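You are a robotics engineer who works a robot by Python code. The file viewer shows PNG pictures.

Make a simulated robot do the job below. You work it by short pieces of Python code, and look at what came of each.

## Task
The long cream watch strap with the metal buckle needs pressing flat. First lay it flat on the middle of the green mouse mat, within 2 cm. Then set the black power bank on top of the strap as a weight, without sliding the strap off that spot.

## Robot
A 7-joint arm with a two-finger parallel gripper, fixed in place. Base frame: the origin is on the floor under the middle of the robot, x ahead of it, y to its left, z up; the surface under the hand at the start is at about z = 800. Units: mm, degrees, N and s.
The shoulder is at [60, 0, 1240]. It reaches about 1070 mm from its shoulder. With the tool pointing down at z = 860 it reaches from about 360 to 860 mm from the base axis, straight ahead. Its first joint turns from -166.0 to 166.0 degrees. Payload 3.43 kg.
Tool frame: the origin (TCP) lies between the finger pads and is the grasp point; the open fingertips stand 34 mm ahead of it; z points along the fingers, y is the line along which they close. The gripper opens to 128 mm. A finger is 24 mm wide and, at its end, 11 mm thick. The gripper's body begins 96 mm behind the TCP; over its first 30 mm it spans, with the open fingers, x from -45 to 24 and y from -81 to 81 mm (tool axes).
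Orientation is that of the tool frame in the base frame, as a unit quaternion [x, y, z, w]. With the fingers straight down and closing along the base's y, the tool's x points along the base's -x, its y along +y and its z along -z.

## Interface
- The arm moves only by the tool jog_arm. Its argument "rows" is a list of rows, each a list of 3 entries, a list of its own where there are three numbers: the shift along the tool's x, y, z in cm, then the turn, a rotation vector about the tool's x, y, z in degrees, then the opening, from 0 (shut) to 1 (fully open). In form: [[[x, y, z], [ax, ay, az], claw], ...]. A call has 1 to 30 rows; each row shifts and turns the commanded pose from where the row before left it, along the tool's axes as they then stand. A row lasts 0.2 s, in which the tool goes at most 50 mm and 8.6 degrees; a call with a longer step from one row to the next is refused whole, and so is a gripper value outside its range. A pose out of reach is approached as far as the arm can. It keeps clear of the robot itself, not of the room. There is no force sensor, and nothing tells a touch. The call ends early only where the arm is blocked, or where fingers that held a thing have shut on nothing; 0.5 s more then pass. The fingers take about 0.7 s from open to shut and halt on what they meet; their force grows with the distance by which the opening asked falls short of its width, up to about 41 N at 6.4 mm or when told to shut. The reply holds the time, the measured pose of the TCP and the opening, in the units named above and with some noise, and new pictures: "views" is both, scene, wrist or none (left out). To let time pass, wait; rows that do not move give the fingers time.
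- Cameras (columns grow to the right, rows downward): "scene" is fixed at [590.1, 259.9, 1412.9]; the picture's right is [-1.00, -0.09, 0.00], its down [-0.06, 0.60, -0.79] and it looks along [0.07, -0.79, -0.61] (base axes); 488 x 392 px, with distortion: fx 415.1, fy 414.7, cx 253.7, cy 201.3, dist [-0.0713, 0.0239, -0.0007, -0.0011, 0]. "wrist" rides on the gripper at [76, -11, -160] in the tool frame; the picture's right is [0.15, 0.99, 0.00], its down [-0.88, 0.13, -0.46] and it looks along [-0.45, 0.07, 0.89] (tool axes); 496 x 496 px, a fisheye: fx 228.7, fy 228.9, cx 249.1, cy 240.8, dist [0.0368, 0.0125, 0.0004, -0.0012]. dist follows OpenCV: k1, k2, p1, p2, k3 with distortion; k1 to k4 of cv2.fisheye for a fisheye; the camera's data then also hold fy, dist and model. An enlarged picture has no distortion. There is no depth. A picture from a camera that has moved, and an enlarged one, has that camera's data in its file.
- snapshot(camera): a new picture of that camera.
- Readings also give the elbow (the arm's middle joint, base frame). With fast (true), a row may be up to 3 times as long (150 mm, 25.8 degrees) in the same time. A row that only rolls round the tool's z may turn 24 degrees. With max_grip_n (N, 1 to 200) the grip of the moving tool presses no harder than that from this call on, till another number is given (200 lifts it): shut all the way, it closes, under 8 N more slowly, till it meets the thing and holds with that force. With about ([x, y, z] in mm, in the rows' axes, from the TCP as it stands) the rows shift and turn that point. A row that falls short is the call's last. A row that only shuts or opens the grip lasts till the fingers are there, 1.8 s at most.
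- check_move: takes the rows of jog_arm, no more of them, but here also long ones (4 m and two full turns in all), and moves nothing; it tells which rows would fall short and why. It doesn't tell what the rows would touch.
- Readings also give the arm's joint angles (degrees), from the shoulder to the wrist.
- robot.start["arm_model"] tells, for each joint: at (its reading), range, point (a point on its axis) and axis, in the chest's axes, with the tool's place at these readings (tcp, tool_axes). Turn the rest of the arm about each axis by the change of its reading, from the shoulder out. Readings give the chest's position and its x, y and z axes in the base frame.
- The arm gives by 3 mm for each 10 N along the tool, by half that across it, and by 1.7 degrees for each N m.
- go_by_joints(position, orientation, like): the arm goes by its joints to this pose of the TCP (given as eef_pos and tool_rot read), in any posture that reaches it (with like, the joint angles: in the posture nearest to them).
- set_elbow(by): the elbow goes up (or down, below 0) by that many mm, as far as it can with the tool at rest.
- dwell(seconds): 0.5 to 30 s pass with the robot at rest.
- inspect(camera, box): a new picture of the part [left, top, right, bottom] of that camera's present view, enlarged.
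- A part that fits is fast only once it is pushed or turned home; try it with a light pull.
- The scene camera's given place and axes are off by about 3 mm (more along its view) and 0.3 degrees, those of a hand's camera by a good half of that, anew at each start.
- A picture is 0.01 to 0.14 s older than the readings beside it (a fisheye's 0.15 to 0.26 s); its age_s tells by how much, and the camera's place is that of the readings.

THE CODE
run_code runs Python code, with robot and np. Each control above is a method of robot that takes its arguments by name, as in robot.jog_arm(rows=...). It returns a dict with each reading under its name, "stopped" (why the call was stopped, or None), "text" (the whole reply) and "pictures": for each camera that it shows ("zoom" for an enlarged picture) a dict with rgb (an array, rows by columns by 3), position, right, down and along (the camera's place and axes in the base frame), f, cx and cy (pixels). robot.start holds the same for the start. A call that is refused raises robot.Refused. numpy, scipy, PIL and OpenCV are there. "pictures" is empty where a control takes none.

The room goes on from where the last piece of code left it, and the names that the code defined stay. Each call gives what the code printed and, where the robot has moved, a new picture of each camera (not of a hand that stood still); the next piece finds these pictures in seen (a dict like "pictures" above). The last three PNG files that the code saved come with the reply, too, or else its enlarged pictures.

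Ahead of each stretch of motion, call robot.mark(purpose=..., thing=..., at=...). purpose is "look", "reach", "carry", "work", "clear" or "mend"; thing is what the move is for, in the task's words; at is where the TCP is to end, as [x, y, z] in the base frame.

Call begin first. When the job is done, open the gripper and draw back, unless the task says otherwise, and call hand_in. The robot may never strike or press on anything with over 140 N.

Request:
begin()

```text
The code runs in /workdir/runs/start0.
time_s: 0.0
eef_pos: [453.3, -337.1, 1024.3]
tool_rot: [0.0, 1.0, -0.001, 0.0]
finger_gap: 127.8
joint angles: [-11.5, 88.6, 84.0, 113.6, -91.1, -96.1, -102.1]
elbow: [494.2, 49.5, 1234.5]
chest position: [59.5, 0.1, 1241.2]
chest axes: [[1.0, -0.0002, 0.0001], [0.0002, 1.0, 0.0], [-0.0001, 0.0, 1.0]]
at 0 s; pictures: scene, wrist
```

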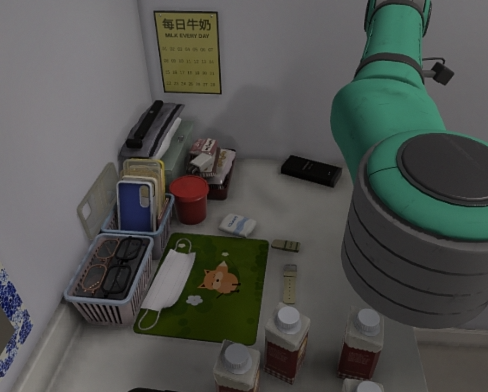

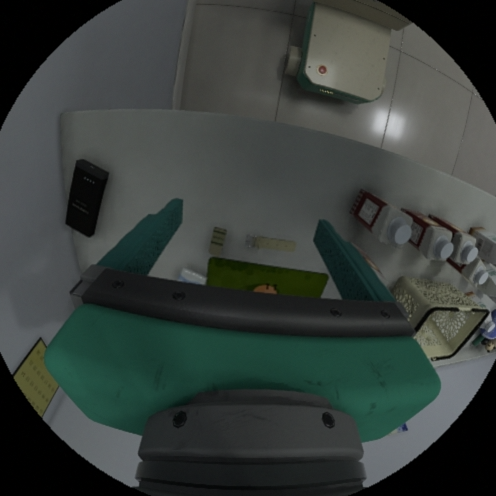

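```python
print(robot.start.keys())
print(robot.start['text'])
print(robot.start['arm_model'])
for k,v in robot.start['pictures'].items():
    print(k,{a:b for a,b in v.items() if a!='rgb'})
from PIL import Image
r1=robot.inspect(camera='scene',box=[125,205,325,365])
r2=robot.inspect(camera='scene',box=[255,230,330,310])
r3=robot.inspect(camera='scene',box=[270,135,355,205])
for r in (r1,r2,r3):
    print(r['text'])
    for k,v in r['pictures'].items():
        print(k,v['rgb'].shape,{a:b for a,b in v.items() if a!='rgb'})
```

```text
dict_keys(['stopped', 'text', 'time_s', 'eef_pos', 'tool_rot', 'finger_gap', 'joint angles', 'elbow', 'chest position', 'chest axes', 'pictures', 'arm_model'])
time_s: 0.0
eef_pos: [453.3, -337.1, 1024.3]
tool_rot: [0.0, 1.0, -0.001, 0.0]
finger_gap: 127.8
joint angles: [-11.5, 88.6, 84.0, 113.6, -91.1, -96.1, -102.1]
elbow: [494.2, 49.5, 1234.5]
chest position: [59.5, 0.1, 1241.2]
chest axes: [[1.0, -0.0002, 0.0001], [0.0002, 1.0, 0.0], [-0.0001, 0.0, 1.0]]
{'at': [-11.45, 88.59, 83.97, 113.58, -91.08, -96.09, -102.09], 'range': [[-164.0, 164.0], [-84.0, 124.0], [-147.0, 147.0], [2.0, 147.0], [-164.0, 164.0], [-115.0, 115.0], [-172.0, 172.0]], 'point': [[0.1, 0.0, 100.2], [0.1, 0.0, 0.2], [127.8, 25.9, -3.1], [434.0, 46.8, -6.3], [447.9, -81.5, 7.6], [393.3, -336.3, 35.4], [393.3, -336.3, -34.6]], 'axis': [[-0.0001, 0.0, -1.0], [0.1986, -0.9801, 0.0], [0.9798, 0.1985, -0.0247], [-0.0032, -0.1079, -0.9942], [-0.2086, -0.9722, 0.1062], [-0.9778, 0.2097, -0.0007], [0.0007, -0.0003, -1.0]], 'slides': [False, False, False, False, False, False, False], 'tcp': [393.5, -336.4, -215.6], 'tool_axes': [[-1.0, 0.0002, -0.0007], [0.0002, 1.0, -0.0003], [0.0007, -0.0003, -1.0]]}
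scene {'position': array([ 590.1,  259.9, 1412.9]), 'right': array([-0.9956, -0.0934,  0.    ]), 'down': array([-0.0567,  0.605 , -0.7942]), 'along': array([ 0.0742, -0.7908, -0.6076]), 'f': 415.1, 'cx': 253.7, 'cy': 201.3, 'fy': 414.7, 'dist': array([-0.0713,  0.0239, -0.0007, -0.0011,  0.    ]), 'model': 'radial', 'age_s': 0.098}
wrist {'position': array([ 376.8, -346.8, 1183.9]), 'right': array([-1.457e-01,  9.894e-01,  7.000e-04]), 'down': array([0.8804, 0.1293, 0.4563]), 'along': array([ 0.4513,  0.0671, -0.8898]), 'f': 228.7, 'cx': 249.1, 'cy': 240.8, 'fy': 228.9, 'dist': array([ 0.0368,  0.0125,  0.0004, -0.0012]), 'model': 'fisheye', 'age_s': 0.191}
2.40 times; it has an f, cx and cy of its own
zoom (392, 488, 3) {'position': array([ 590.1,  259.9, 1412.9]), 'right': array([-0.9956, -0.0934,  0.    ]), 'down': array([-0.0567,  0.605 , -0.7942]), 'along': array([ 0.0742, -0.7908, -0.6076]), 'f': 996.6, 'cx': 314.1, 'cy': -8.9, 'age_s': 0.098}
4.84 times; it has an f, cx and cy of its own
zoom (392, 488, 3) {'position': array([ 590.1,  259.9, 1412.9]), 'right': array([-0.9956, -0.0934,  0.    ]), 'down': array([-0.0567,  0.605 , -0.7942]), 'along': array([ 0.0742, -0.7908, -0.6076]), 'f': 2008.5, 'cx': 54.6, 'cy': -139.1, 'age_s': 0.098}
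5.56 times; it has an f, cx and cy of its own
zoom (392, 488, 3) {'position': array([ 590.1,  259.9, 1412.9]), 'right': array([-0.9956, -0.0934,  0.    ]), 'down': array([-0.0567,  0.605 , -0.7942]), 'along': array([ 0.0742, -0.7908, -0.6076]), 'f': 2306.0, 'cx': -84.7, 'cy': 370.8, 'age_s': 0.098}
at 0 s; pictures: 002_zoom.png, 003_zoom.png, 004_zoom.png
```

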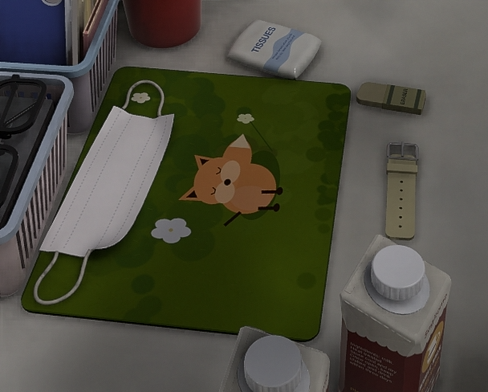

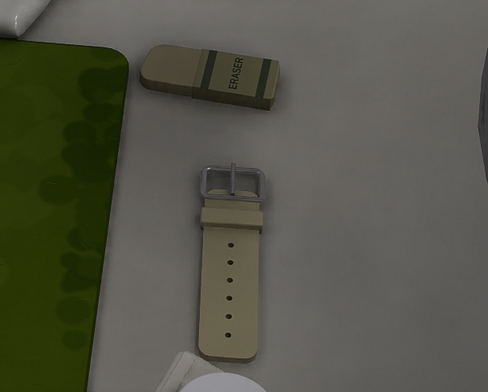

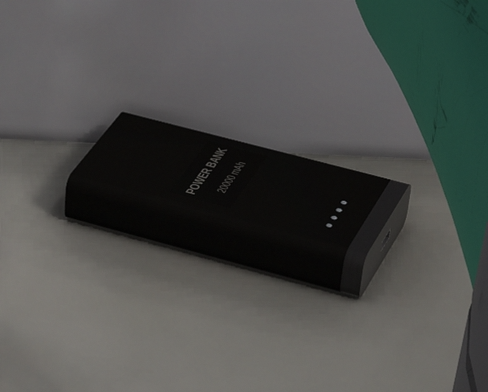

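```python
S1,S2,S3=[r['pictures']['zoom'] for r in (r1,r2,r3)]
w1=robot.inspect(camera='wrist',box=[195,190,335,330])
w2=robot.inspect(camera='wrist',box=[40,145,145,250])
w3=robot.inspect(camera='wrist',box=[230,200,315,285])
W1,W2,W3=[r['pictures']['zoom'] for r in (w1,w2,w3)]
for r in (w1,w2,w3):
    print(r['text'])
    for k,v in r['pictures'].items():
        print(k,v['rgb'].shape,{a:b for a,b in v.items() if a!='rgb'})
```

```text
3.27 times; it has an f, cx and cy of its own
zoom (496, 496, 3) {'position': array([ 376.8, -346.8, 1183.9]), 'right': array([-1.457e-01,  9.894e-01,  7.000e-04]), 'down': array([0.8804, 0.1293, 0.4563]), 'along': array([ 0.4513,  0.0671, -0.8898]), 'f': 747.1, 'cx': 188.3, 'cy': 176.2, 'age_s': 0.191}
2.64 times; it has an f, cx and cy of its own
zoom (496, 496, 3) {'position': array([ 376.8, -346.8, 1183.9]), 'right': array([-1.457e-01,  9.894e-01,  7.000e-04]), 'down': array([0.8804, 0.1293, 0.4563]), 'along': array([ 0.4513,  0.0671, -0.8898]), 'f': 603.3, 'cx': 788.6, 'cy': 412.1, 'age_s': 0.191}
5.63 times; it has an f, cx and cy of its own
zoom (496, 496, 3) {'position': array([ 376.8, -346.8, 1183.9]), 'right': array([-1.457e-01,  9.894e-01,  7.000e-04]), 'down': array([0.8804, 0.1293, 0.4563]), 'along': array([ 0.4513,  0.0671, -0.8898]), 'f': 1288.2, 'cx': 109.7, 'cy': 237.7, 'age_s': 0.191}
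at 0 s; pictures: 005_zoom.png, 006_zoom.png, 007_zoom.png
```

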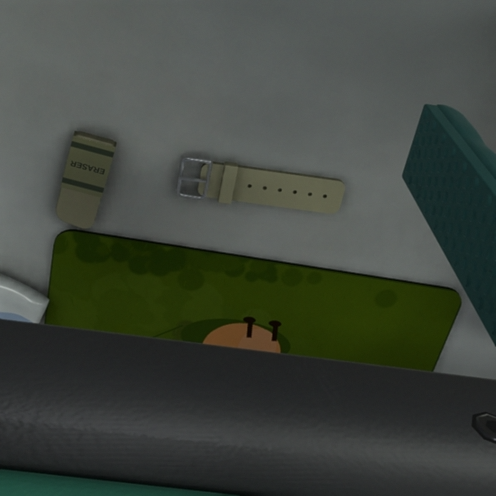

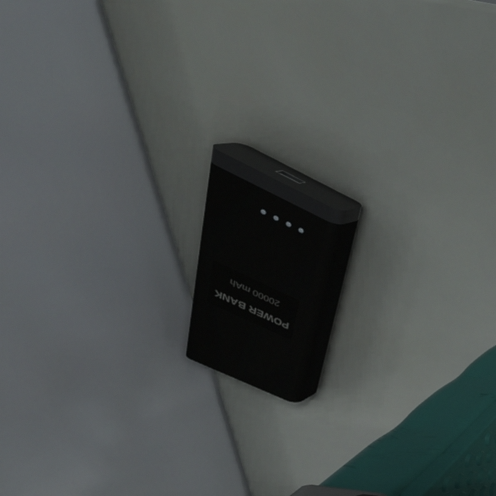

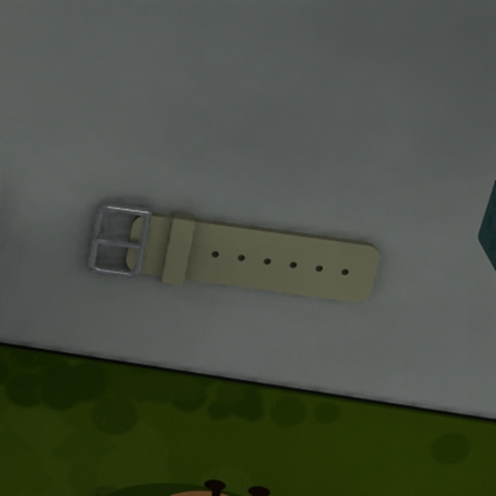

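```python
np.set_printoptions(precision=1,suppress=True)
def ray(P,u,v):
    d=P['along']+P['right']*(u-P['cx'])/P['f']+P['down']*(v-P['cy'])/P['f']
    return np.array(P['position'],float),d/np.linalg.norm(d)
def onz(P,u,v,z):
    o,d=ray(P,u,v); return o+d*(z-o[2])/d[2]
def tri(*obs):
    A=np.zeros((3,3));b=np.zeros(3);rs=[]
    for P,u,v in obs:
        o,d=ray(P,u,v);M=np.eye(3)-np.outer(d,d);A+=M;b+=M@o;rs.append((o,M))
    x=np.linalg.solve(A,b)
    return x,[round(float(np.linalg.norm(M@(x-o))),1) for o,M in rs]
def proj(P,x):
    d=np.array(x)-P['position'];z=d@P['along']
    return np.array([P['cx']+P['f']*(d@P['right'])/z,P['cy']+P['f']*(d@P['down'])/z])
print('hole1',tri((S2,231,245),(W3,215,254)))
print('hole6',tri((S2,228,335),(W3,345,271.5)))
print('led1',tri((S3,344,203),(W2,263,212)))
print('led4',tri((S3,329,225),(W2,301,230.5)))
print('foot',tri((S1,279,190),(W1,249.5,320)),tri((S1,276,207),(W1,275,323)))
print('pb far-left top',tri((S3,122,112),(W2,186,356)))
print('pb far-right top',tri((S3,410,184),(W2,214,145)))
for p in [(114,65),(353,83),(319,343),(18,309)]:
    print(onz(S1,*p,802))
a=robot.inspect(camera='scene',box=[40,230,240,392])
b=robot.inspect(camera='scene',box=[200,230,440,392])
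c=robot.inspect(camera='wrist',box=[320,170,496,346])
```

```text
hole1 (array([ 569.8, -283.6,  807.7]), [1.3, 1.3])
hole6 (array([ 570.1, -239.3,  807.1]), [1.0, 1.0])
led1 (array([ 475.7, -630.3,  835.4]), [3.7, 3.7])
led4 (array([ 483.3, -611.7,  835.3]), [3.8, 3.8])
foot (array([ 665.9, -266.1,  806.4]), [2.2, 2.2]) (array([ 666.3, -249.4,  805.7]), [2.1, 2.1])
pb far-left top (array([ 577.6, -708.1,  828.9]), [5.3, 5.3])
pb far-right top (array([ 444.3, -647.6,  836.1]), [4.4, 4.4])
[ 837.5 -406.6  802. ]
[ 617.1 -402.9  802. ]
[ 624.  -137.5  802. ]
[ 839.8 -144.6  802. ]
at 0 s; pictures: 008_zoom.png, 009_zoom.png, 010_zoom.png
```

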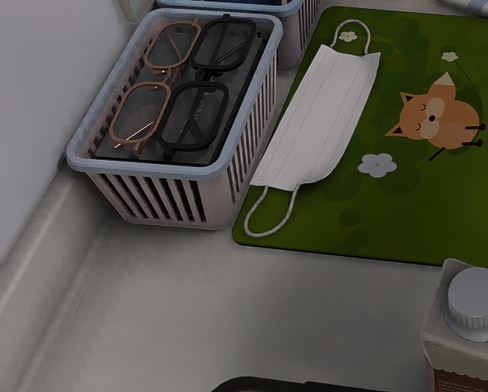

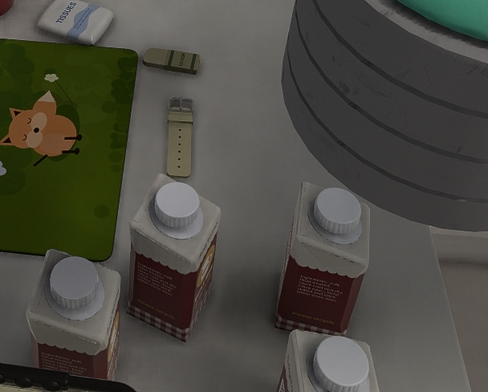

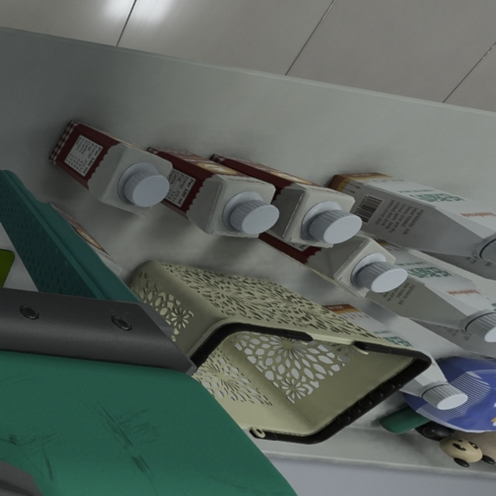

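```python
for z in (800,804):
    print('z',z)
    print('wall scene',[onz(S3,*p,z) for p in [(0,138),(80,142),(350,155),(425,159)]])
    print('wall wrist',[onz(W2,*p,z) for p in [(103,0),(150,165),(190,297),(218,385),(250,495)]])
    print('pb bottom wrist',[onz(W2,*p,z) for p in [(363,206),(317,392),(246,144)]])
    print('pb bottom scene',[onz(S3,*p,z) for p in [(66,219),(359,299),(404,228)]])
A=a['pictures']['zoom'];B=b['pictures']['zoom'];C=c['pictures']['zoom']
print('mask',[onz(S1,*p,806) for p in [(174,114),(165,160),(140,212),(115,243),(88,257),(40,250),(113,107)]])
print('cap',tri((B,338,207),(C,151,190)),tri((B,341,358),(C,260,220)))
for p in [(176,201),(73,275)]:
    print(onz(B,*p,945))
f1=robot.inspect(camera='wrist',box=[120,180,210,270])
f2=robot.inspect(camera='wrist',box=[295,200,385,290])
f3=robot.inspect(camera='scene',box=[130,60,370,250])
F1,F2=f1['pictures']['zoom'],f2['pictures']['zoom']
```

```text
z 800
wall scene [array([ 640.5, -734. ,  800. ]), array([ 600.2, -734. ,  800. ]), array([ 465.8, -734.3,  800. ]), array([ 428.9, -734. ,  800. ])]
wall wrist [array([ 381.7, -712.6,  800. ]), array([ 464.1, -714.9,  800. ]), array([ 544.8, -715.7,  800. ]), array([ 608.4, -715.3,  800. ]), array([ 702.6, -717.1,  800. ])]
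pb bottom wrist [array([ 469.8, -594.5,  800. ]), array([ 604. , -648.1,  800. ]), array([ 443.9, -655.9,  800. ])]
pb bottom scene [array([ 604.3, -663.6,  800. ]), array([ 468.5, -610.3,  800. ]), array([ 443.8, -670.9,  800. ])]
z 804
wall scene [array([ 640.2, -727.5,  804. ]), array([ 600.1, -727.5,  804. ]), array([ 466.6, -727.8,  804. ]), array([ 429.9, -727.5,  804. ])]
wall wrist [array([ 381.7, -708.8,  804. ]), array([ 463.2, -711.1,  804. ]), array([ 543.1, -711.8,  804. ]), array([ 606. , -711.5,  804. ]), array([ 699.2, -713.3,  804. ])]
pb bottom wrist [array([ 468.8, -591.9,  804. ]), array([ 601.6, -644.9,  804. ]), array([ 443.2, -652.7,  804. ])]
pb bottom scene [array([ 604.2, -657.6,  804. ]), array([ 469.3, -604.7,  804. ]), array([ 444.8, -664.8,  804. ])]
mask [array([ 768.3, -344.9,  806. ]), array([ 764.7, -291.5,  806. ]), array([ 772.5, -236.1,  806. ]), array([ 784.4, -205. ,  806. ]), array([ 801.1, -190.5,  806. ]), array([ 838.6, -193.4,  806. ]), array([ 822.9, -348.4,  806. ])]
cap (array([ 462.7, -112.9,  930.5]), [0.3, 0.3]) (array([475.5,  -2.5, 931.4]), [0.8, 0.8])
[576.5 -96.3 945. ]
[639.8 -33.6 945. ]
at 0 s; pictures: 011_zoom.png, 012_zoom.png, 013_zoom.png
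```

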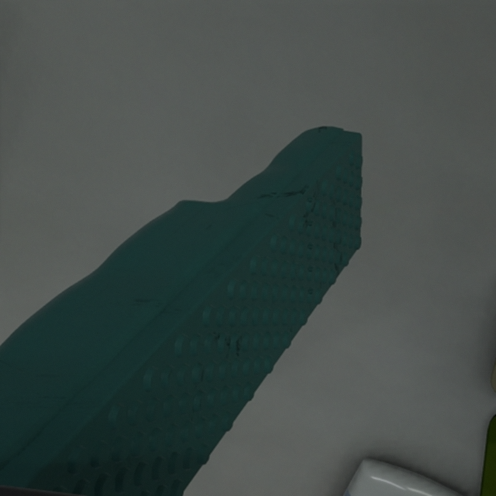

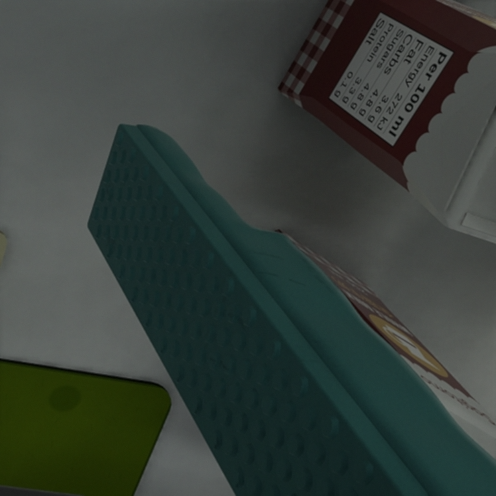

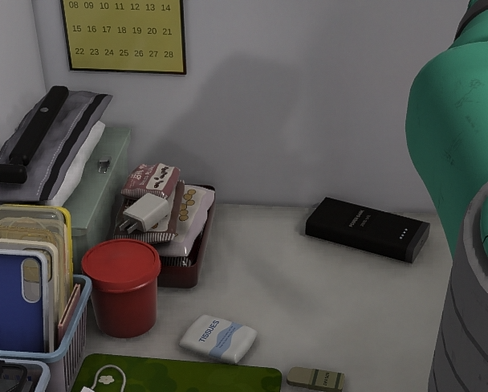

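```python
from scipy.spatial.transform import Rotation as Rot, Slerp
for n,p in dict(b0=(91,236),b1=(100,204),b2=(88,271),k0=(172,213),k1=(196,220),k2=(185,283),k3=(162,281),e=(377,274),e1=(372,246),e2=(362,302),m1=(270,232),m2=(262,290)).items():
    print(n,onz(W3,*p,804))
def Rdown(yaw):
    return Rot.from_euler('z',yaw,degrees=True)*Rot.from_quat([0,1,0,0])
cmd={'p':np.array(robot.start['eef_pos'],float),'R':Rot.from_quat(robot.start['tool_rot']),'g':1.0}
def rows_from(poses,start=None):
    s=start or cmd
    p,R=s['p'].copy(),s['R'];rows=[]
    for q,Q,g in poses:
        d=R.inv().apply(q-p)/10;w=(R.inv()*Q).as_rotvec(degrees=True)
        rows.append([[float(x) for x in d],[float(x) for x in w],float(np.clip(g,0,1))]);p,R=q,Q
    return rows
def ease(n,a=0.25):
    t=np.arange(1,n+1)/n;v=1/(1-a)
    return np.where(t<a,v*t*t/(2*a),np.where(t>1-a,1-v*(1-t)**2/(2*a),v*(t-a/2)))
def line(q,Q,g,n,start=None):
    s=start or cmd
    sl=Slerp([0,1],Rot.concatenate([s['R'],Q]));q=np.array(q,float)
    return [(s['p']+(q-s['p'])*t,sl(min(t,1)),s['g']+(g-s['g'])*t) for t in ease(n)]
def run(poses,**kw):
    rows=rows_from(poses)
    r=robot.jog_arm(rows=rows,**kw)
    cmd.update(p=poses[-1][0].copy(),R=poses[-1][1],g=poses[-1][2])
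    print(r['text']);print('stopped',r['stopped'],'cmd',cmd['p'],cmd['R'].as_quat().round(3).tolist())
    return r
def steps(poses):
    rows=rows_from(poses)
    return max(np.linalg.norm(r[0]) for r in rows)*10,max(np.linalg.norm(r[1]) for r in rows)
P=line([569,-270,885],Rdown(-90),0.4,15)
print(steps(P))
print(robot.check_move(rows=rows_from(P))['text'])
# fingertips in tool frame
R0=Rot.from_quat(robot.start['tool_rot']);p0=np.array(robot.start['eef_pos'])
for sx in(-12,12):
    print(proj(F1,p0+R0.apply([sx,-64,34])),proj(F2,p0+R0.apply([sx,64,34])))
```

```text
b0 [ 569.8 -324.4  804. ]
b1 [ 557.7 -323.1  804. ]
b2 [ 583.  -323.5  804. ]
k0 [ 557.5 -299.2  804. ]
k1 [ 558.9 -291.   804. ]
k2 [ 582.8 -290.5  804. ]
k3 [ 583.2 -298.3  804. ]
e [ 570.  -227.2  804. ]
e1 [ 559.9 -231.4  804. ]
e2 [ 581.3 -229.6  804. ]
m1 [ 559.7 -266.   804. ]
m2 [ 581.7 -264.2  804. ]
(np.float64(17.165774734110432), np.float64(8.000005092953094))
every row is in reach
[338.4 243.4] [ 75.9 220.9]
[338.5 124.7] [108.9 112.9]
at 0 s; pictures: scene, wrist
```

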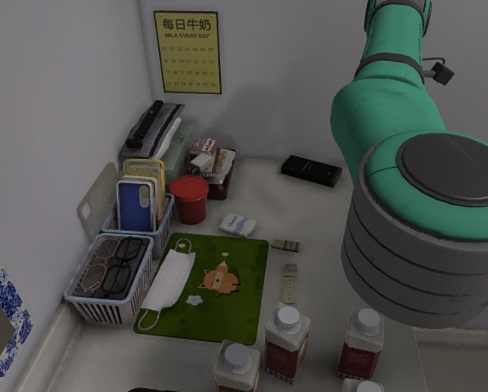

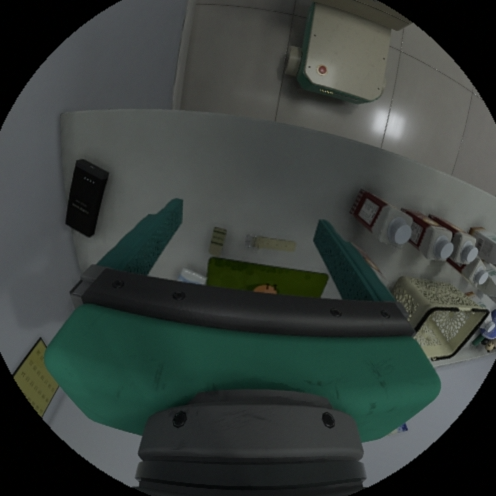

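```python
robot.mark(purpose='reach',thing='cream watch strap',at=[570,-270,836])
rA=run(P)
z1=robot.inspect(camera='wrist',box=[185,150,325,290]);Z1=z1['pictures']['zoom']
print({a:b for a,b in Z1.items() if a!='rgb'})
```

```text
time_s: 3.4
eef_pos: [569.7, -268.5, 885.2]
tool_rot: [0.707, 0.707, 0.001, -0.002]
finger_gap: 52.1
joint angles: [-19.5, 82.0, 96.4, 100.9, -81.0, -85.6, 7.8]
elbow: [477.9, 101.9, 1175.0]
joints allow a turn about the tool's z of: [160.0, -190.0]
chest position: [59.5, 0.1, 1241.2]
chest axes: [[1.0, -0.0002, 0.0], [0.0002, 1.0, 0.0], [0.0, 0.0, 1.0]]
stopped None cmd [ 569. -270.  885.] [0.707, 0.707, 0.0, 0.0]
{'position': array([ 557.5, -192.4, 1046.8]), 'right': array([ 1. ,  0.1, -0. ]), 'down': array([ 0.1, -0.9,  0.5]), 'along': array([ 0.1, -0.4, -0.9]), 'f': 748.9, 'cx': 225.7, 'cy': 324.8, 'age_s': 0.181}
at 3 s; pictures: scene, wrist, 017_zoom.png
```

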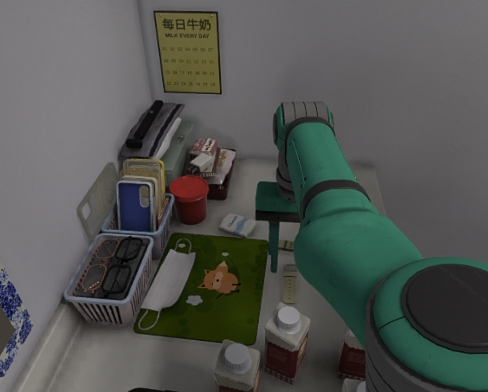

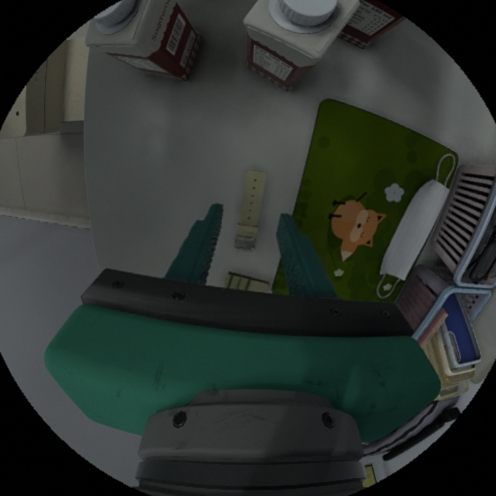

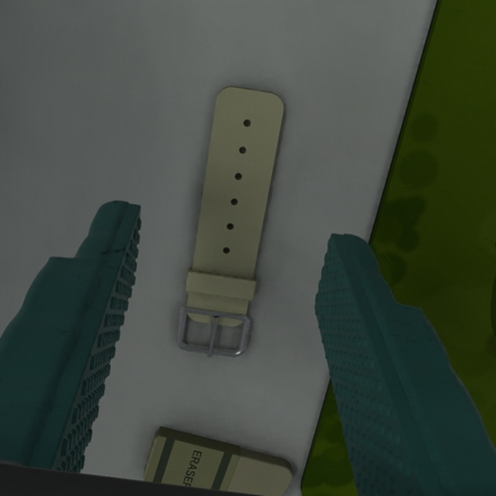

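```python
print('hole1',tri((Z1,226,250.5),(W3,215,254)))
print('hole6',tri((Z1,247,123),(W3,345,271.5)))
z2=robot.inspect(camera='wrist',box=[290,85,470,320]);Z2=z2['pictures']['zoom']
z3=robot.inspect(camera='wrist',box=[208,165,298,255]);Z3=z3['pictures']['zoom']
z4=robot.inspect(camera='scene',box=[245,240,327,308]);Z4=z4['pictures']['zoom']
np.set_printoptions(precision=4)
for Z in(Z1,Z2,Z3,Z4): print({a:b for a,b in Z.items() if a!='rgb'})
np.set_printoptions(precision=1)
print(z2.keys())
s=robot.snapshot(camera='wrist');print(s['text'],s['pictures']['wrist']['position'])
```

```text
hole1 (array([ 570. , -283.5,  806.6]), [1.1, 1.1])
hole6 (array([ 570.1, -239.7,  807. ]), [1.3, 1.3])
{'position': array([ 557.5, -192.4, 1046.8]), 'right': array([ 0.9893,  0.1463, -0.0014]), 'down': array([ 0.1312, -0.8829,  0.4509]), 'along': array([ 0.0647, -0.4462, -0.8926]), 'f': 748.9, 'cx': 225.7, 'cy': 324.8, 'age_s': 0.181}
{'position': array([ 557.5, -192.4, 1046.8]), 'right': array([ 0.9893,  0.1463, -0.0014]), 'down': array([ 0.1312, -0.8829,  0.4509]), 'along': array([ 0.0647, -0.4462, -0.8926]), 'f': 297.0, 'cx': -25.0, 'cy': 346.3, 'age_s': 0.181}
{'position': array([ 557.5, -192.4, 1046.8]), 'right': array([ 0.9893,  0.1463, -0.0014]), 'down': array([ 0.1312, -0.8829,  0.4509]), 'along': array([ 0.0647, -0.4462, -0.8926]), 'f': 1203.6, 'cx': 226.0, 'cy': 418.9, 'age_s': 0.181}
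{'position': array([ 590.1,  259.9, 1412.9]), 'right': array([-0.9956, -0.0934,  0.    ]), 'down': array([-0.0567,  0.605 , -0.7942]), 'along': array([ 0.0742, -0.7908, -0.6076]), 'f': 2358.5, 'cx': 58.7, 'cy': -220.2, 'age_s': 0.089}
dict_keys(['stopped', 'text', '1.30 times; it has an f, cx and cy of its own', 'pictures'])
taken [ 557.5 -192.4 1046.8]
at 3 s; pictures: 019_zoom.png, 020_zoom.png, 021_zoom.png
```

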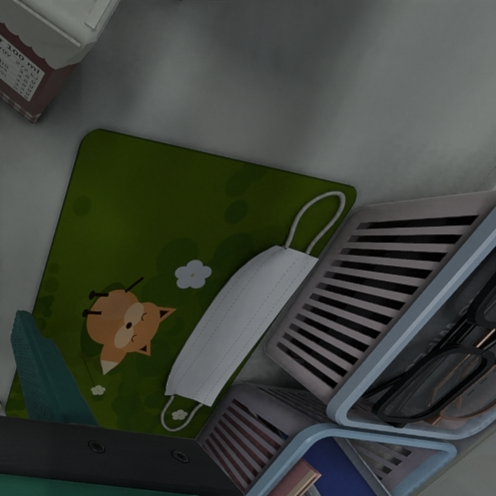

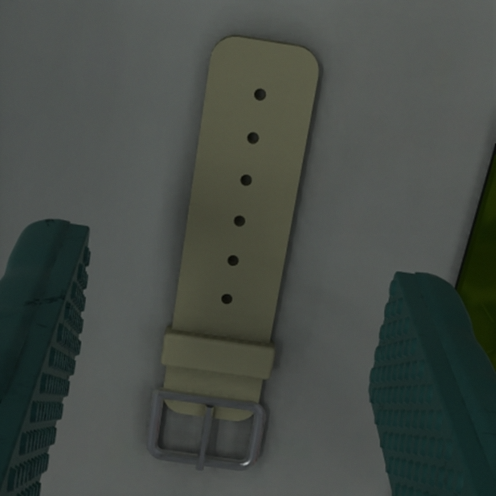

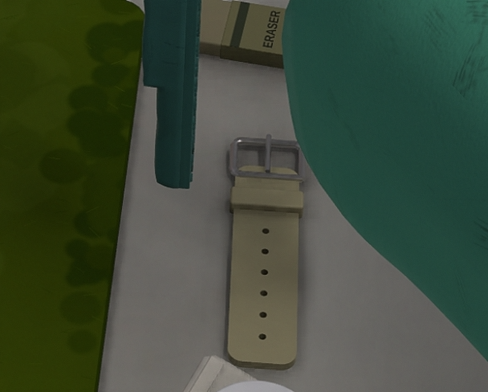

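```python
Z5=robot.inspect(camera='wrist',box=[320,175,415,285])['pictures']['zoom']
Z6=robot.inspect(camera='scene',box=[170,240,260,312])['pictures']['zoom']
Z7=robot.inspect(camera='wrist',box=[185,185,315,300])['pictures']['zoom']
```

```text
at 3 s; pictures: 023_zoom.png, 024_zoom.png, 025_zoom.png
```

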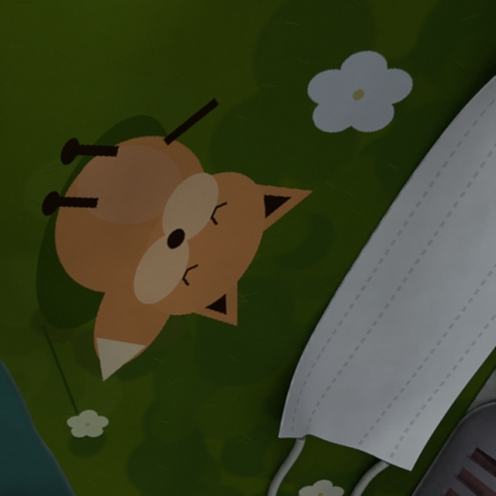

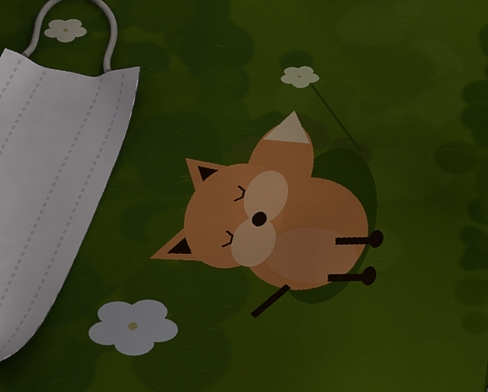

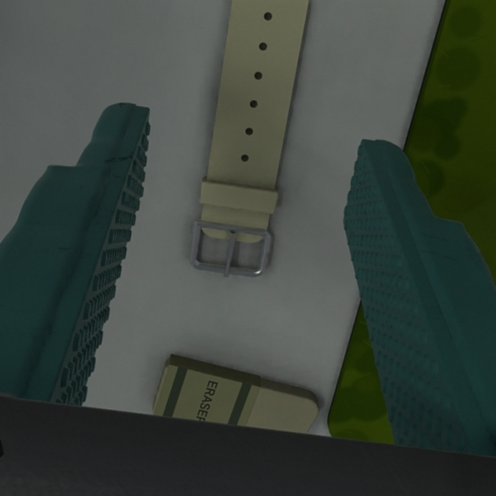

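```python
from scipy.optimize import least_squares
def blob(P,u,v,r=8,dark=True):
    g=P['rgb'].astype(float).mean(2)
    for _ in range(3):
        u0,v0=int(round(u)),int(round(v));w=g[v0-r:v0+r+1,u0-r:u0+r+1]
        bg=np.median(np.r_[w[0],w[-1],w[:,0],w[:,-1]]);w=(bg-w) if dark else (w-bg)
        w=np.clip(w-0.3*w.max(),0,None);yy,xx=np.mgrid[-r:r+1,-r:r+1]
        u=u0+(w*xx).sum()/w.sum();v=v0+(w*yy).sum()/w.sum()
    return u,v
obs=[]  # name, view id, P, u, v, sigma px
def add(n,vid,P,uv,s=1.0): obs.append((n,vid,P,uv[0],uv[1],s))
for i,(a_,b_,c_) in enumerate(zip([(215,254),(241,258),(267,261),(293,265),(319,268),(345,272)],[(227,299),(233,260),(239,221),(246,180),(253,138),(260,94)],[(266,231),(265,251),(264,272),(264,293),(263,315),(262,337)])):
    add('h%d'%i,0,W3,blob(W3,*a_));add('h%d'%i,1,Z3,blob(Z3,*b_,r=10));add('h%d'%i,'s',Z4,blob(Z4,*c_))
for i,(a_,b_) in enumerate(zip([(344,203),(339,210),(334,217),(329,225)],[(263,212),(276,218),(288,224),(301,230)])):
    add('led%d'%i,'s',S3,blob(S3,*a_,r=4,dark=False));add('led%d'%i,0,W2,blob(W2,*b_,r=6,dark=False))
add('nose',1,Z5,(176,238.5));add('nose','s',Z6,(259,219))
add('fl',1,Z5,(358.5,94.5));add('fl','s',Z6,(133,326))
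add('fl2',1,Z5,(87.5,424.5));add('fl2','s',Z6,(300,76))
add('tail',1,Z5,(103,381),1.5);add('tail','s',Z6,(294.5,111),1.5)
add('ft1',1,Z5,(51,203),1.5);add('ft1','s',Z6,(376,239),1.5);add('ft1',0,W3,(214,485),1.5)
add('ft2',1,Z5,(70,151),1.5);add('ft2','s',Z6,(369,276),1.5);add('ft2',0,W1,(275,323.5),1.5)
add('cap1','s',B,(338,207),3);add('cap1',0,C,(151,190),3)
add('cap2','s',B,(341,358),3);add('cap2',0,C,(260,220),3)
views={0:robot.start,1:rA}
# tool-frame points: fingertip corners
tobs=[(0,F1,[-12,-63.9,34],(361,247)),(0,F1,[12,-63.9,34],(361,134)),(0,F2,[-12,63.9,34],(88,226)),(0,F2,[12,63.9,34],(120,124)),
      (1,Z3,[12,-26,34],(89,226)),(1,Z3,[12,26,34],(396,272))]
sobs=[(1,Z4,[12,26,34],(189,187))]
def camcorr(P,vid,x):
    Rc=np.c_[P['right'],P['down'],P['along']];o=np.array(P['position'],float)
    if vid=='s':
        return o+x['s'][:3],Rot.from_rotvec(x['s'][3:],degrees=True).as_matrix()@Rc
    V=views[vid];Rt=Rot.from_quat(V['tool_rot']);pt=np.array(V['eef_pos'])
    o=o+Rt.apply(x['h'][:3]);Rc=Rot.from_rotvec(Rt.apply(x['h'][3:]),degrees=True).as_matrix()@Rc
    D=Rot.from_rotvec(x[vid][3:],degrees=True)
    return pt+x[vid][:3]+D.apply(o-pt),D.as_matrix()@Rc
def toolpt(vid,q,x):
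    V=views[vid];Rt=Rot.from_quat(V['tool_rot']);pt=np.array(V['eef_pos'])
    return pt+x[vid][:3]+Rot.from_rotvec(x[vid][3:],degrees=True).apply(Rt.apply(q))
def cor(P,vid):
    o,Rc=camcorr(P,vid,X);Q=dict(P);Q.update(position=o,right=Rc[:,0],down=Rc[:,1],along=Rc[:,2]);return Q
def BA(ts=4.0,show=True):
    global X
    names=sorted({o[0] for o in obs});keys=['s','h']+list(views)
    x0=np.r_[np.zeros(6*len(keys)),np.concatenate([tri(*[(o[2],o[3],o[4]) for o in obs if o[0]==n])[0] for n in names])]
    def un(v):
        x={k:v[6*i:6*i+6] for i,k in enumerate(keys)};m=6*len(keys)
        x.update({n:v[m+3*i:m+3*i+3] for i,n in enumerate(names)});return x
    def pj(P,vid,q,x):
        o,Rc=camcorr(P,vid,x);d=Rc.T@(q-o);return np.array([P['cx']+P['f']*d[0]/d[2],P['cy']+P['f']*d[1]/d[2]])
    def res(v):
        x=un(v);r=[x['s']/[3,4,4,.3,.3,.3],x['h']/[1.8,1.8,2.5,.18,.18,.18]]+[x[k]/[.5,.5,.5,.1,.1,.1] for k in views]
        for n,vid,P,u,v_,s in obs: r.append((pj(P,vid,x[n],x)-[u,v_])/s)
        for vid,P,q,uv in tobs: r.append((pj(P,vid,toolpt(vid,q,x),x)-uv)/ts)
        for vid,P,q,uv in sobs: r.append((pj(P,'s',toolpt(vid,q,x),x)-uv)/ts*1.5)
        return np.concatenate(r)
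    s=least_squares(res,x0);X=un(s.x);sd=un(np.sqrt(np.diag(np.linalg.inv(s.jac.T@s.jac))))
    print('cost',s.cost,len(s.fun)-len(x0))
    if show:
        for k in X: print(k,X[k].round(2).tolist(),sd[k])
    print('finger res',s.fun[-2*(len(tobs)+len(sobs)):]*ts)
BA();BA(ts=100)
```

```text
cost 19.929525200224738 48
s [0.58, -2.86, -3.0, 0.29, 0.03, -0.23] [2.3 2.6 3.  0.2 0.2 0.2]
h [1.49, -1.59, -2.4, 0.18, 0.17, -0.07] [0.6 0.6 0.9 0.1 0.1 0.1]
0 [-0.25, -0.06, -0.08, -0.04, 0.05, 0.04] [0.5 0.5 0.5 0.1 0.1 0.1]
1 [0.24, 0.1, 0.13, -0.0, -0.03, -0.0] [0.5 0.5 0.5 0.1 0.1 0.1]
cap1 [461.59, -111.41, 927.26] [1.8 2.1 2.5]
cap2 [474.39, -1.16, 929.08] [1.8 2.  2.4]
fl [743.33, -221.48, 800.41] [1.1 0.8 1.5]
fl2 [703.62, -344.73, 800.83] [1.  1.3 1.9]
ft1 [665.19, -266.97, 800.62] [0.8 0.7 1.5]
ft2 [665.63, -250.07, 800.77] [0.8 0.8 1.6]
h0 [569.18, -284.57, 801.5] [0.5 0.6 1.3]
h1 [569.21, -275.6, 801.53] [0.5 0.6 1.3]
h2 [569.22, -266.66, 801.52] [0.5 0.6 1.3]
h3 [569.24, -257.74, 801.5] [0.5 0.6 1.3]
h4 [569.26, -248.77, 801.49] [0.6 0.6 1.3]
h5 [569.28, -239.84, 801.46] [0.6 0.6 1.3]
led0 [473.98, -641.97, 823.48] [1.1 2.8 2.9]
led1 [476.53, -635.58, 823.41] [1.1 2.7 2.8]
led2 [479.07, -629.13, 823.4] [1.1 2.6 2.7]
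led3 [481.65, -622.73, 823.34] [1.1 2.5 2.7]
nose [708.03, -272.7, 800.31] [1.  0.9 1.6]
tail [703.2, -326.88, 800.24] [1.1 1.4 2.1]
finger res [-8.1  2.7 -6.9 -1.  -7.8  1.1 -7.  -3.2 14.1  2.6  5.9 -0.4 -2.6 -0.2]
cost 3.8597290727777587 48
s [0.27, -1.54, -3.16, 0.33, -0.04, -0.24] [2.3 3.3 3.2 0.2 0.2 0.2]
h [2.45, -1.23, -1.27, 0.15, 0.13, -0.06] [1.1 1.  2.3 0.1 0.1 0.2]
0 [-0.04, -0.13, 0.0, -0.05, 0.01, 0.02] [0.5 0.5 0.5 0.1 0.1 0.1]
1 [0.04, 0.15, 0.05, 0.01, -0.01, -0.0] [0.5 0.5 0.5 0.1 0.1 0.1]
cap1 [461.48, -110.44, 925.76] [1.9 2.3 3.5]
cap2 [474.35, 0.03, 927.69] [1.9 2.4 3.5]
fl [743.95, -220.75, 798.8] [1.3 1.1 3.2]
fl2 [704.18, -344.25, 799.16] [1.3 1.4 3.5]
ft1 [665.69, -266.35, 798.89] [1.  0.9 3.3]
ft2 [666.12, -249.39, 799.08] [1.  0.9 3.3]
h0 [569.46, -284.0, 799.62] [0.7 0.7 3.1]
h1 [569.48, -275.0, 799.66] [0.7 0.7 3.1]
h2 [569.5, -266.03, 799.66] [0.7 0.7 3.1]
h3 [569.52, -257.08, 799.64] [0.7 0.8 3.1]
h4 [569.54, -248.09, 799.65] [0.7 0.8 3.1]
h5 [569.57, -239.14, 799.63] [0.7 0.8 3.1]
led0 [473.89, -642.7, 820.93] [1.2 3.  4.2]
led1 [476.45, -636.27, 820.88] [1.2 2.9 4.1]
led2 [479.0, -629.79, 820.89] [1.2 2.8 4.1]
led3 [481.59, -623.36, 820.85] [1.2 2.7 4. ]
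nose [708.59, -272.06, 798.68] [1.2 1.  3.3]
tail [703.76, -326.36, 798.57] [1.3 1.5 3.6]
finger res [-11.9   8.4 -11.    4.7  -9.8   6.5  -8.9   2.1  10.3   8.8   3.1   5.7
   0.1  -7.3]
at 3 s; pictures: none, as the robot has not moved
```

```python
np.set_printoptions(precision=2)
def Rc_(P): return Rot.from_matrix(np.c_[P['right'],P['down'],P['along']])
for V,P in((robot.start,W3),(rA,Z3),(rA,seen['wrist']),(rA,Z7)):
    Rt=Rot.from_quat(V['tool_rot']);print(Rt.inv().apply(P['position']-np.array(V['eef_pos'])),(Rt.inv()*Rc_(P)).as_rotvec(degrees=True),P['position'])
Rm=Rot.concatenate([Rot.from_quat(V['tool_rot']).inv()*Rc_(P) for V,P in((robot.start,W3),(rA,Z3))]).mean()
def toolfromcam(P):
    Rt=Rc_(P)*Rm.inv();return {'tool_rot':Rt.as_quat(),'eef_pos':P['position']-Rt.apply([76,-11,-160])}
views={0:toolfromcam(W3),1:toolfromcam(Z3)};print(views)
BA()
am=robot.start['arm_model']
def fk(q):
    T=np.eye(4)
    for i in range(7):
        a_=np.array(am['axis'][i]);a_/=np.linalg.norm(a_);p=np.array(am['point'][i]);Rr=Rot.from_rotvec(a_*(q[i]-am['at'][i]),degrees=True).as_matrix()
        M=np.eye(4);M[:3,:3]=Rr;M[:3,3]=p-Rr@p;T=T@M
    return T[:3,:3]@am['tcp']+T[:3,3]+[59.5,.1,1241.2]
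print(fk(am['at']),fk(rA['joint angles']))
import cv2
def crop(P,box,name,k=4,gain=1.6):
    im=P['rgb'][box[1]:box[3],box[0]:box[2]].astype(float)*gain
    Image.fromarray(cv2.resize(np.clip(im,0,255).astype(np.uint8),None,fx=k,fy=k,interpolation=cv2.INTER_CUBIC)).save(name)
crop(Z4,(130,120,330,380),'c1.png')
```

```text
[  76.5   -10.02 -159.58] [-22.49 -19.2   80.01] [ 376.8 -346.8 1183.9]
[  76.78  -12.43 -161.26] [-22.26 -19.26  79.95] [ 557.5 -192.4 1046.8]
[  76.78  -12.43 -161.26] [-22.26 -19.26  79.95] [ 557.5 -192.4 1046.8]
[  76.78  -12.43 -161.26] [-22.26 -19.26  79.95] [ 557.5 -192.4 1046.8]
{0: {'tool_rot': array([ 0.,  1., -0.,  0.]), 'eef_pos': array([ 452.92, -335.86, 1023.95])}, 1: {'tool_rot': array([ 0.71,  0.71,  0.  , -0.  ]), 'eef_pos': array([ 568.01, -267.6 ,  886.39])}}
cost 6.660924726038985 48
s [-0.34, -3.42, -3.79, 0.3, -0.02, -0.21] [2.28 2.56 3.   0.18 0.18 0.16]
h [1.87, -1.89, -1.97, 0.13, 0.13, -0.1] [0.64 0.64 0.93 0.14 0.13 0.14]
0 [-0.17, 0.01, -0.05, -0.02, 0.04, 0.04] [0.47 0.46 0.48 0.09 0.09 0.09]
1 [0.18, 0.04, 0.11, -0.01, -0.01, -0.01] [0.46 0.46 0.48 0.1  0.1  0.09]
cap1 [461.41, -111.3, 927.17] [1.82 2.13 2.54]
cap2 [474.18, -1.12, 929.23] [1.81 2.01 2.39]
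fl [742.86, -221.19, 800.61] [1.08 0.84 1.54]
fl2 [703.25, -344.17, 801.12] [1.05 1.33 1.94]
ft1 [664.88, -266.63, 800.81] [0.82 0.74 1.52]
ft2 [665.3, -249.74, 800.97] [0.85 0.78 1.58]
h0 [569.06, -284.27, 801.51] [0.54 0.6  1.28]
h1 [569.08, -275.31, 801.55] [0.55 0.59 1.28]
h2 [569.09, -266.37, 801.55] [0.55 0.58 1.29]
h3 [569.1, -257.47, 801.54] [0.55 0.58 1.29]
h4 [569.12, -248.51, 801.55] [0.55 0.57 1.29]
h5 [569.13, -239.59, 801.52] [0.56 0.57 1.3 ]
led0 [474.01, -641.37, 823.23] [1.1  2.77 2.86]
led1 [476.56, -634.99, 823.16] [1.09 2.67 2.8 ]
led2 [479.09, -628.55, 823.15] [1.08 2.58 2.73]
led3 [481.67, -622.17, 823.09] [1.07 2.48 2.67]
nose [707.64, -272.31, 800.54] [0.96 0.89 1.63]
tail [702.83, -326.36, 800.51] [1.13 1.42 2.11]
finger res [-1.14  2.89  0.52 -0.72 -1.38  2.03 -0.08 -2.25  3.62  0.39 -1.8  -2.42
  4.86 -1.29]
[ 453.  -336.3 1025.6] [ 569.07 -267.81  887.38]
at 3 s; pictures: c1.png
```

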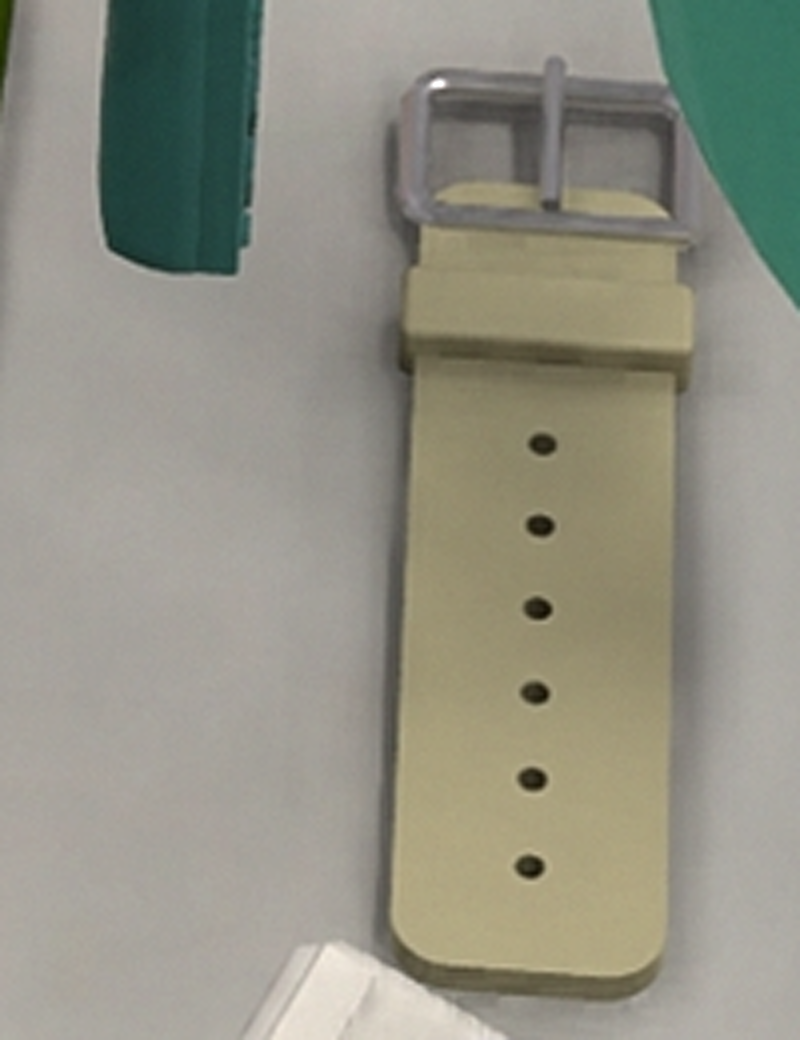

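```python
rB=run(line(cmd['p']+[0.9,-4.4,-52.5],Rdown(-90),0.30,6))
Y1=robot.inspect(camera='wrist',box=[205,180,300,280])['pictures']['zoom']
Y2=robot.inspect(camera='scene',box=[250,248,332,314])['pictures']['zoom']
Y3=robot.inspect(camera='wrist',box=[325,190,440,320])['pictures']['zoom']
print(toolfromcam(Y1),fk(rB['joint angles']))
```

```text
time_s: 4.9
eef_pos: [569.5, -272.2, 834.6]
tool_rot: [0.706, 0.708, 0.0, -0.003]
finger_gap: 38.9
joint angles: [-18.3, 78.5, 99.8, 97.9, -77.3, -82.4, 8.5]
elbow: [474.6, 93.3, 1146.0]
joints allow a turn about the tool's z of: [160.0, -200.0]
chest position: [59.3, 0.2, 1241.3]
chest axes: [[1.0, -0.0002, 0.0002], [0.0002, 1.0, -0.0001], [-0.0002, 0.0001, 1.0]]
stopped None cmd [ 569.9 -274.4  832.5] [0.707, 0.707, -0.0, 0.0]
{'tool_rot': array([ 0.71,  0.71,  0.  , -0.  ]), 'eef_pos': array([ 568.66, -272.35,  833.76])} [ 569.68 -273.72  834.91]
at 5 s; pictures: scene, wrist, 027_zoom.png, 028_zoom.png, 029_zoom.png
```

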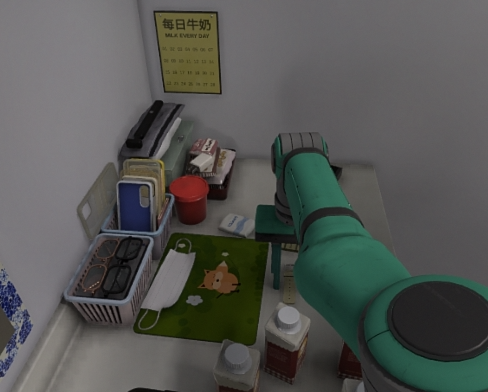

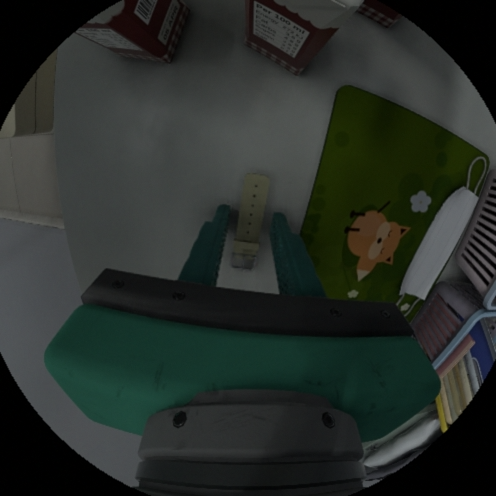

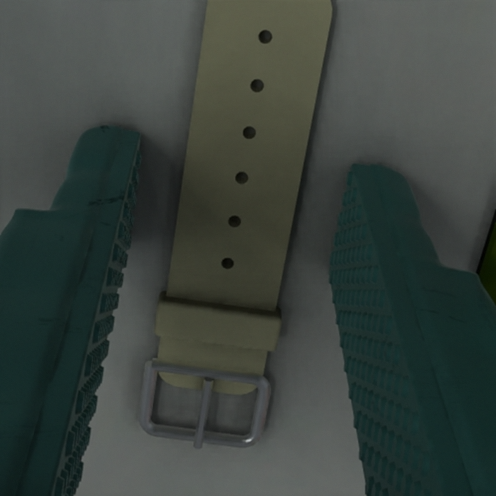

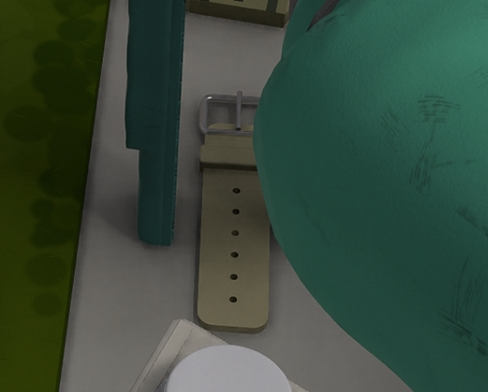

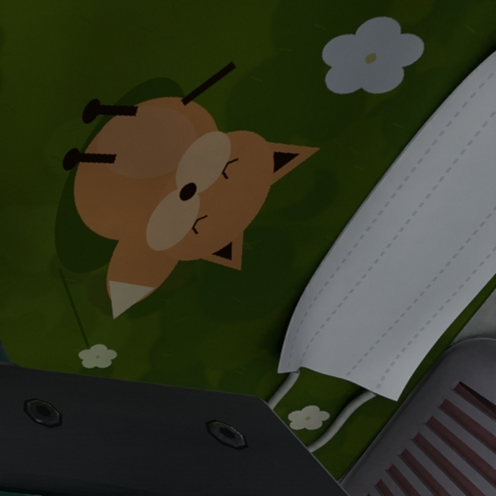

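```python
views[2]=toolfromcam(Y1)
for i,p in enumerate([(227,263),(235,221),(242,178),(249,132),(257,86),(265,37)]): add('h%d'%i,2,Y1,blob(Y1,*p,r=11))
add('nose',2,Y3,(187.5,191.5));add('fl',2,Y3,(371,58.5));add('fl2',2,Y3,(98,356.5));add('tail',2,Y3,(113.5,318.5),1.5);add('ft1',2,Y3,(72,159),1.5);add('ft2',2,Y3,(92,111),1.5)
tobs+= [(2,Y1,[12,-19.4,34],(142,133)),(2,Y1,[12,19.4,34],(353,165))]
sobs+= [(2,Y2,[12,19.4,34],(171,245))]
BA()
print('tip',toolpt(2,[0,0,34],X))
Z2c=cor(Z2,1);S1c=cor(S1,'s');W1c=cor(W1,0)
zm=X['nose'][2]
print([onz(S1c,*p,zm) for p in [(114,65),(353,83),(319,341),(18,307)]])
print([onz(Z2c,*p,zm) for p in [(87,126),(362,187)]],[onz(W1c,*p,zm) for p in [(55,229),(466,290)]])
```

```text
cost 9.734902029458642 78
s [-0.64, -3.25, -3.87, 0.31, 0.02, -0.18] [2.26 2.42 2.93 0.18 0.18 0.16]
h [1.74, -1.94, -1.96, 0.13, 0.18, -0.13] [0.6  0.59 0.87 0.14 0.12 0.13]
0 [-0.29, 0.14, -0.09, -0.0, 0.06, 0.05] [0.46 0.45 0.48 0.09 0.09 0.09]
1 [-0.2, 0.21, -0.06, 0.0, 0.01, 0.01] [0.36 0.36 0.4  0.09 0.09 0.08]
2 [0.51, -0.3, 0.21, -0.01, -0.01, -0.02] [0.35 0.36 0.41 0.1  0.09 0.08]
cap1 [460.99, -111.09, 927.08] [1.8  2.09 2.5 ]
cap2 [473.7, -0.9, 929.17] [1.78 1.94 2.33]
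fl [742.39, -220.78, 800.33] [0.93 0.71 1.3 ]
fl2 [702.77, -343.47, 801.12] [0.91 1.14 1.6 ]
ft1 [664.47, -266.29, 800.53] [0.7  0.65 1.29]
ft2 [664.87, -249.44, 800.67] [0.72 0.67 1.36]
h0 [568.66, -283.97, 801.22] [0.42 0.53 1.06]
h1 [568.66, -275.0, 801.27] [0.42 0.51 1.06]
h2 [568.62, -266.07, 801.3] [0.42 0.5  1.07]
h3 [568.64, -257.19, 801.31] [0.42 0.49 1.08]
h4 [568.65, -248.24, 801.33] [0.43 0.49 1.08]
h5 [568.66, -239.34, 801.3] [0.43 0.48 1.09]
led0 [473.8, -641.11, 823.01] [1.06 2.54 2.63]
led1 [476.34, -634.73, 822.94] [1.05 2.45 2.57]
led2 [478.87, -628.3, 822.93] [1.04 2.36 2.51]
led3 [481.44, -621.91, 822.87] [1.03 2.27 2.45]
nose [707.21, -271.99, 800.1] [0.82 0.76 1.36]
tail [702.37, -325.83, 800.38] [1.01 1.19 1.75]
finger res [-1.26  3.17  0.48 -0.49 -1.37  2.55 -0.04 -1.76  3.63  0.74 -1.76 -1.94
  2.11 -0.52 -3.31 -2.99  4.84 -1.86  1.99 -0.52]
tip [ 569.05 -272.52  799.97]
[array([ 832.33, -401.17,  800.1 ]), array([ 614.02, -396.87,  800.1 ]), array([ 621.86, -136.36,  800.1 ]), array([ 836.55, -144.1 ,  800.1 ])]
[array([ 623.6 , -136.07,  800.1 ]), array([ 834.88, -141.38,  800.1 ])] [array([ 615.57, -393.78,  800.1 ]), array([ 621.61, -135.77,  800.1 ])]
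at 5 s; pictures: none, as the robot has not moved
```

```python
q=cmd['p']+[-0.3,0,-1.7]
rC=run([(q,cmd['R'],0.27),(q,cmd['R'],0.0)],max_grip_n=15)
Y4=robot.inspect(camera='wrist',box=[200,170,305,280])['pictures']['zoom']
Y5=robot.inspect(camera='scene',box=[250,248,332,314])['pictures']['zoom']
print(toolfromcam(Y4),fk(rC['joint angles']))
```

```text
time_s: 6.6
eef_pos: [570.4, -273.5, 834.5]
tool_rot: [0.706, 0.708, -0.001, 0.0]
finger_gap: 21.4
joint angles: [-18.6, 78.4, 99.7, 98.3, -77.0, -82.3, 8.3]
elbow: [474.0, 98.0, 1146.0]
joints allow a turn about the tool's z of: [160.0, -200.0]
chest position: [59.3, 0.2, 1241.3]
chest axes: [[1.0, -0.0002, 0.0002], [0.0002, 1.0, -0.0001], [-0.0002, 0.0001, 1.0]]
stopped None cmd [ 569.6 -274.4  830.8] [0.707, 0.707, -0.0, 0.0]
{'tool_rot': array([ 0.71,  0.71,  0.  , -0.  ]), 'eef_pos': array([ 568.62, -273.53,  834.23])} [ 569.4  -273.16  835.49]
at 7 s; pictures: scene, wrist, 032_zoom.png, 033_zoom.png
```

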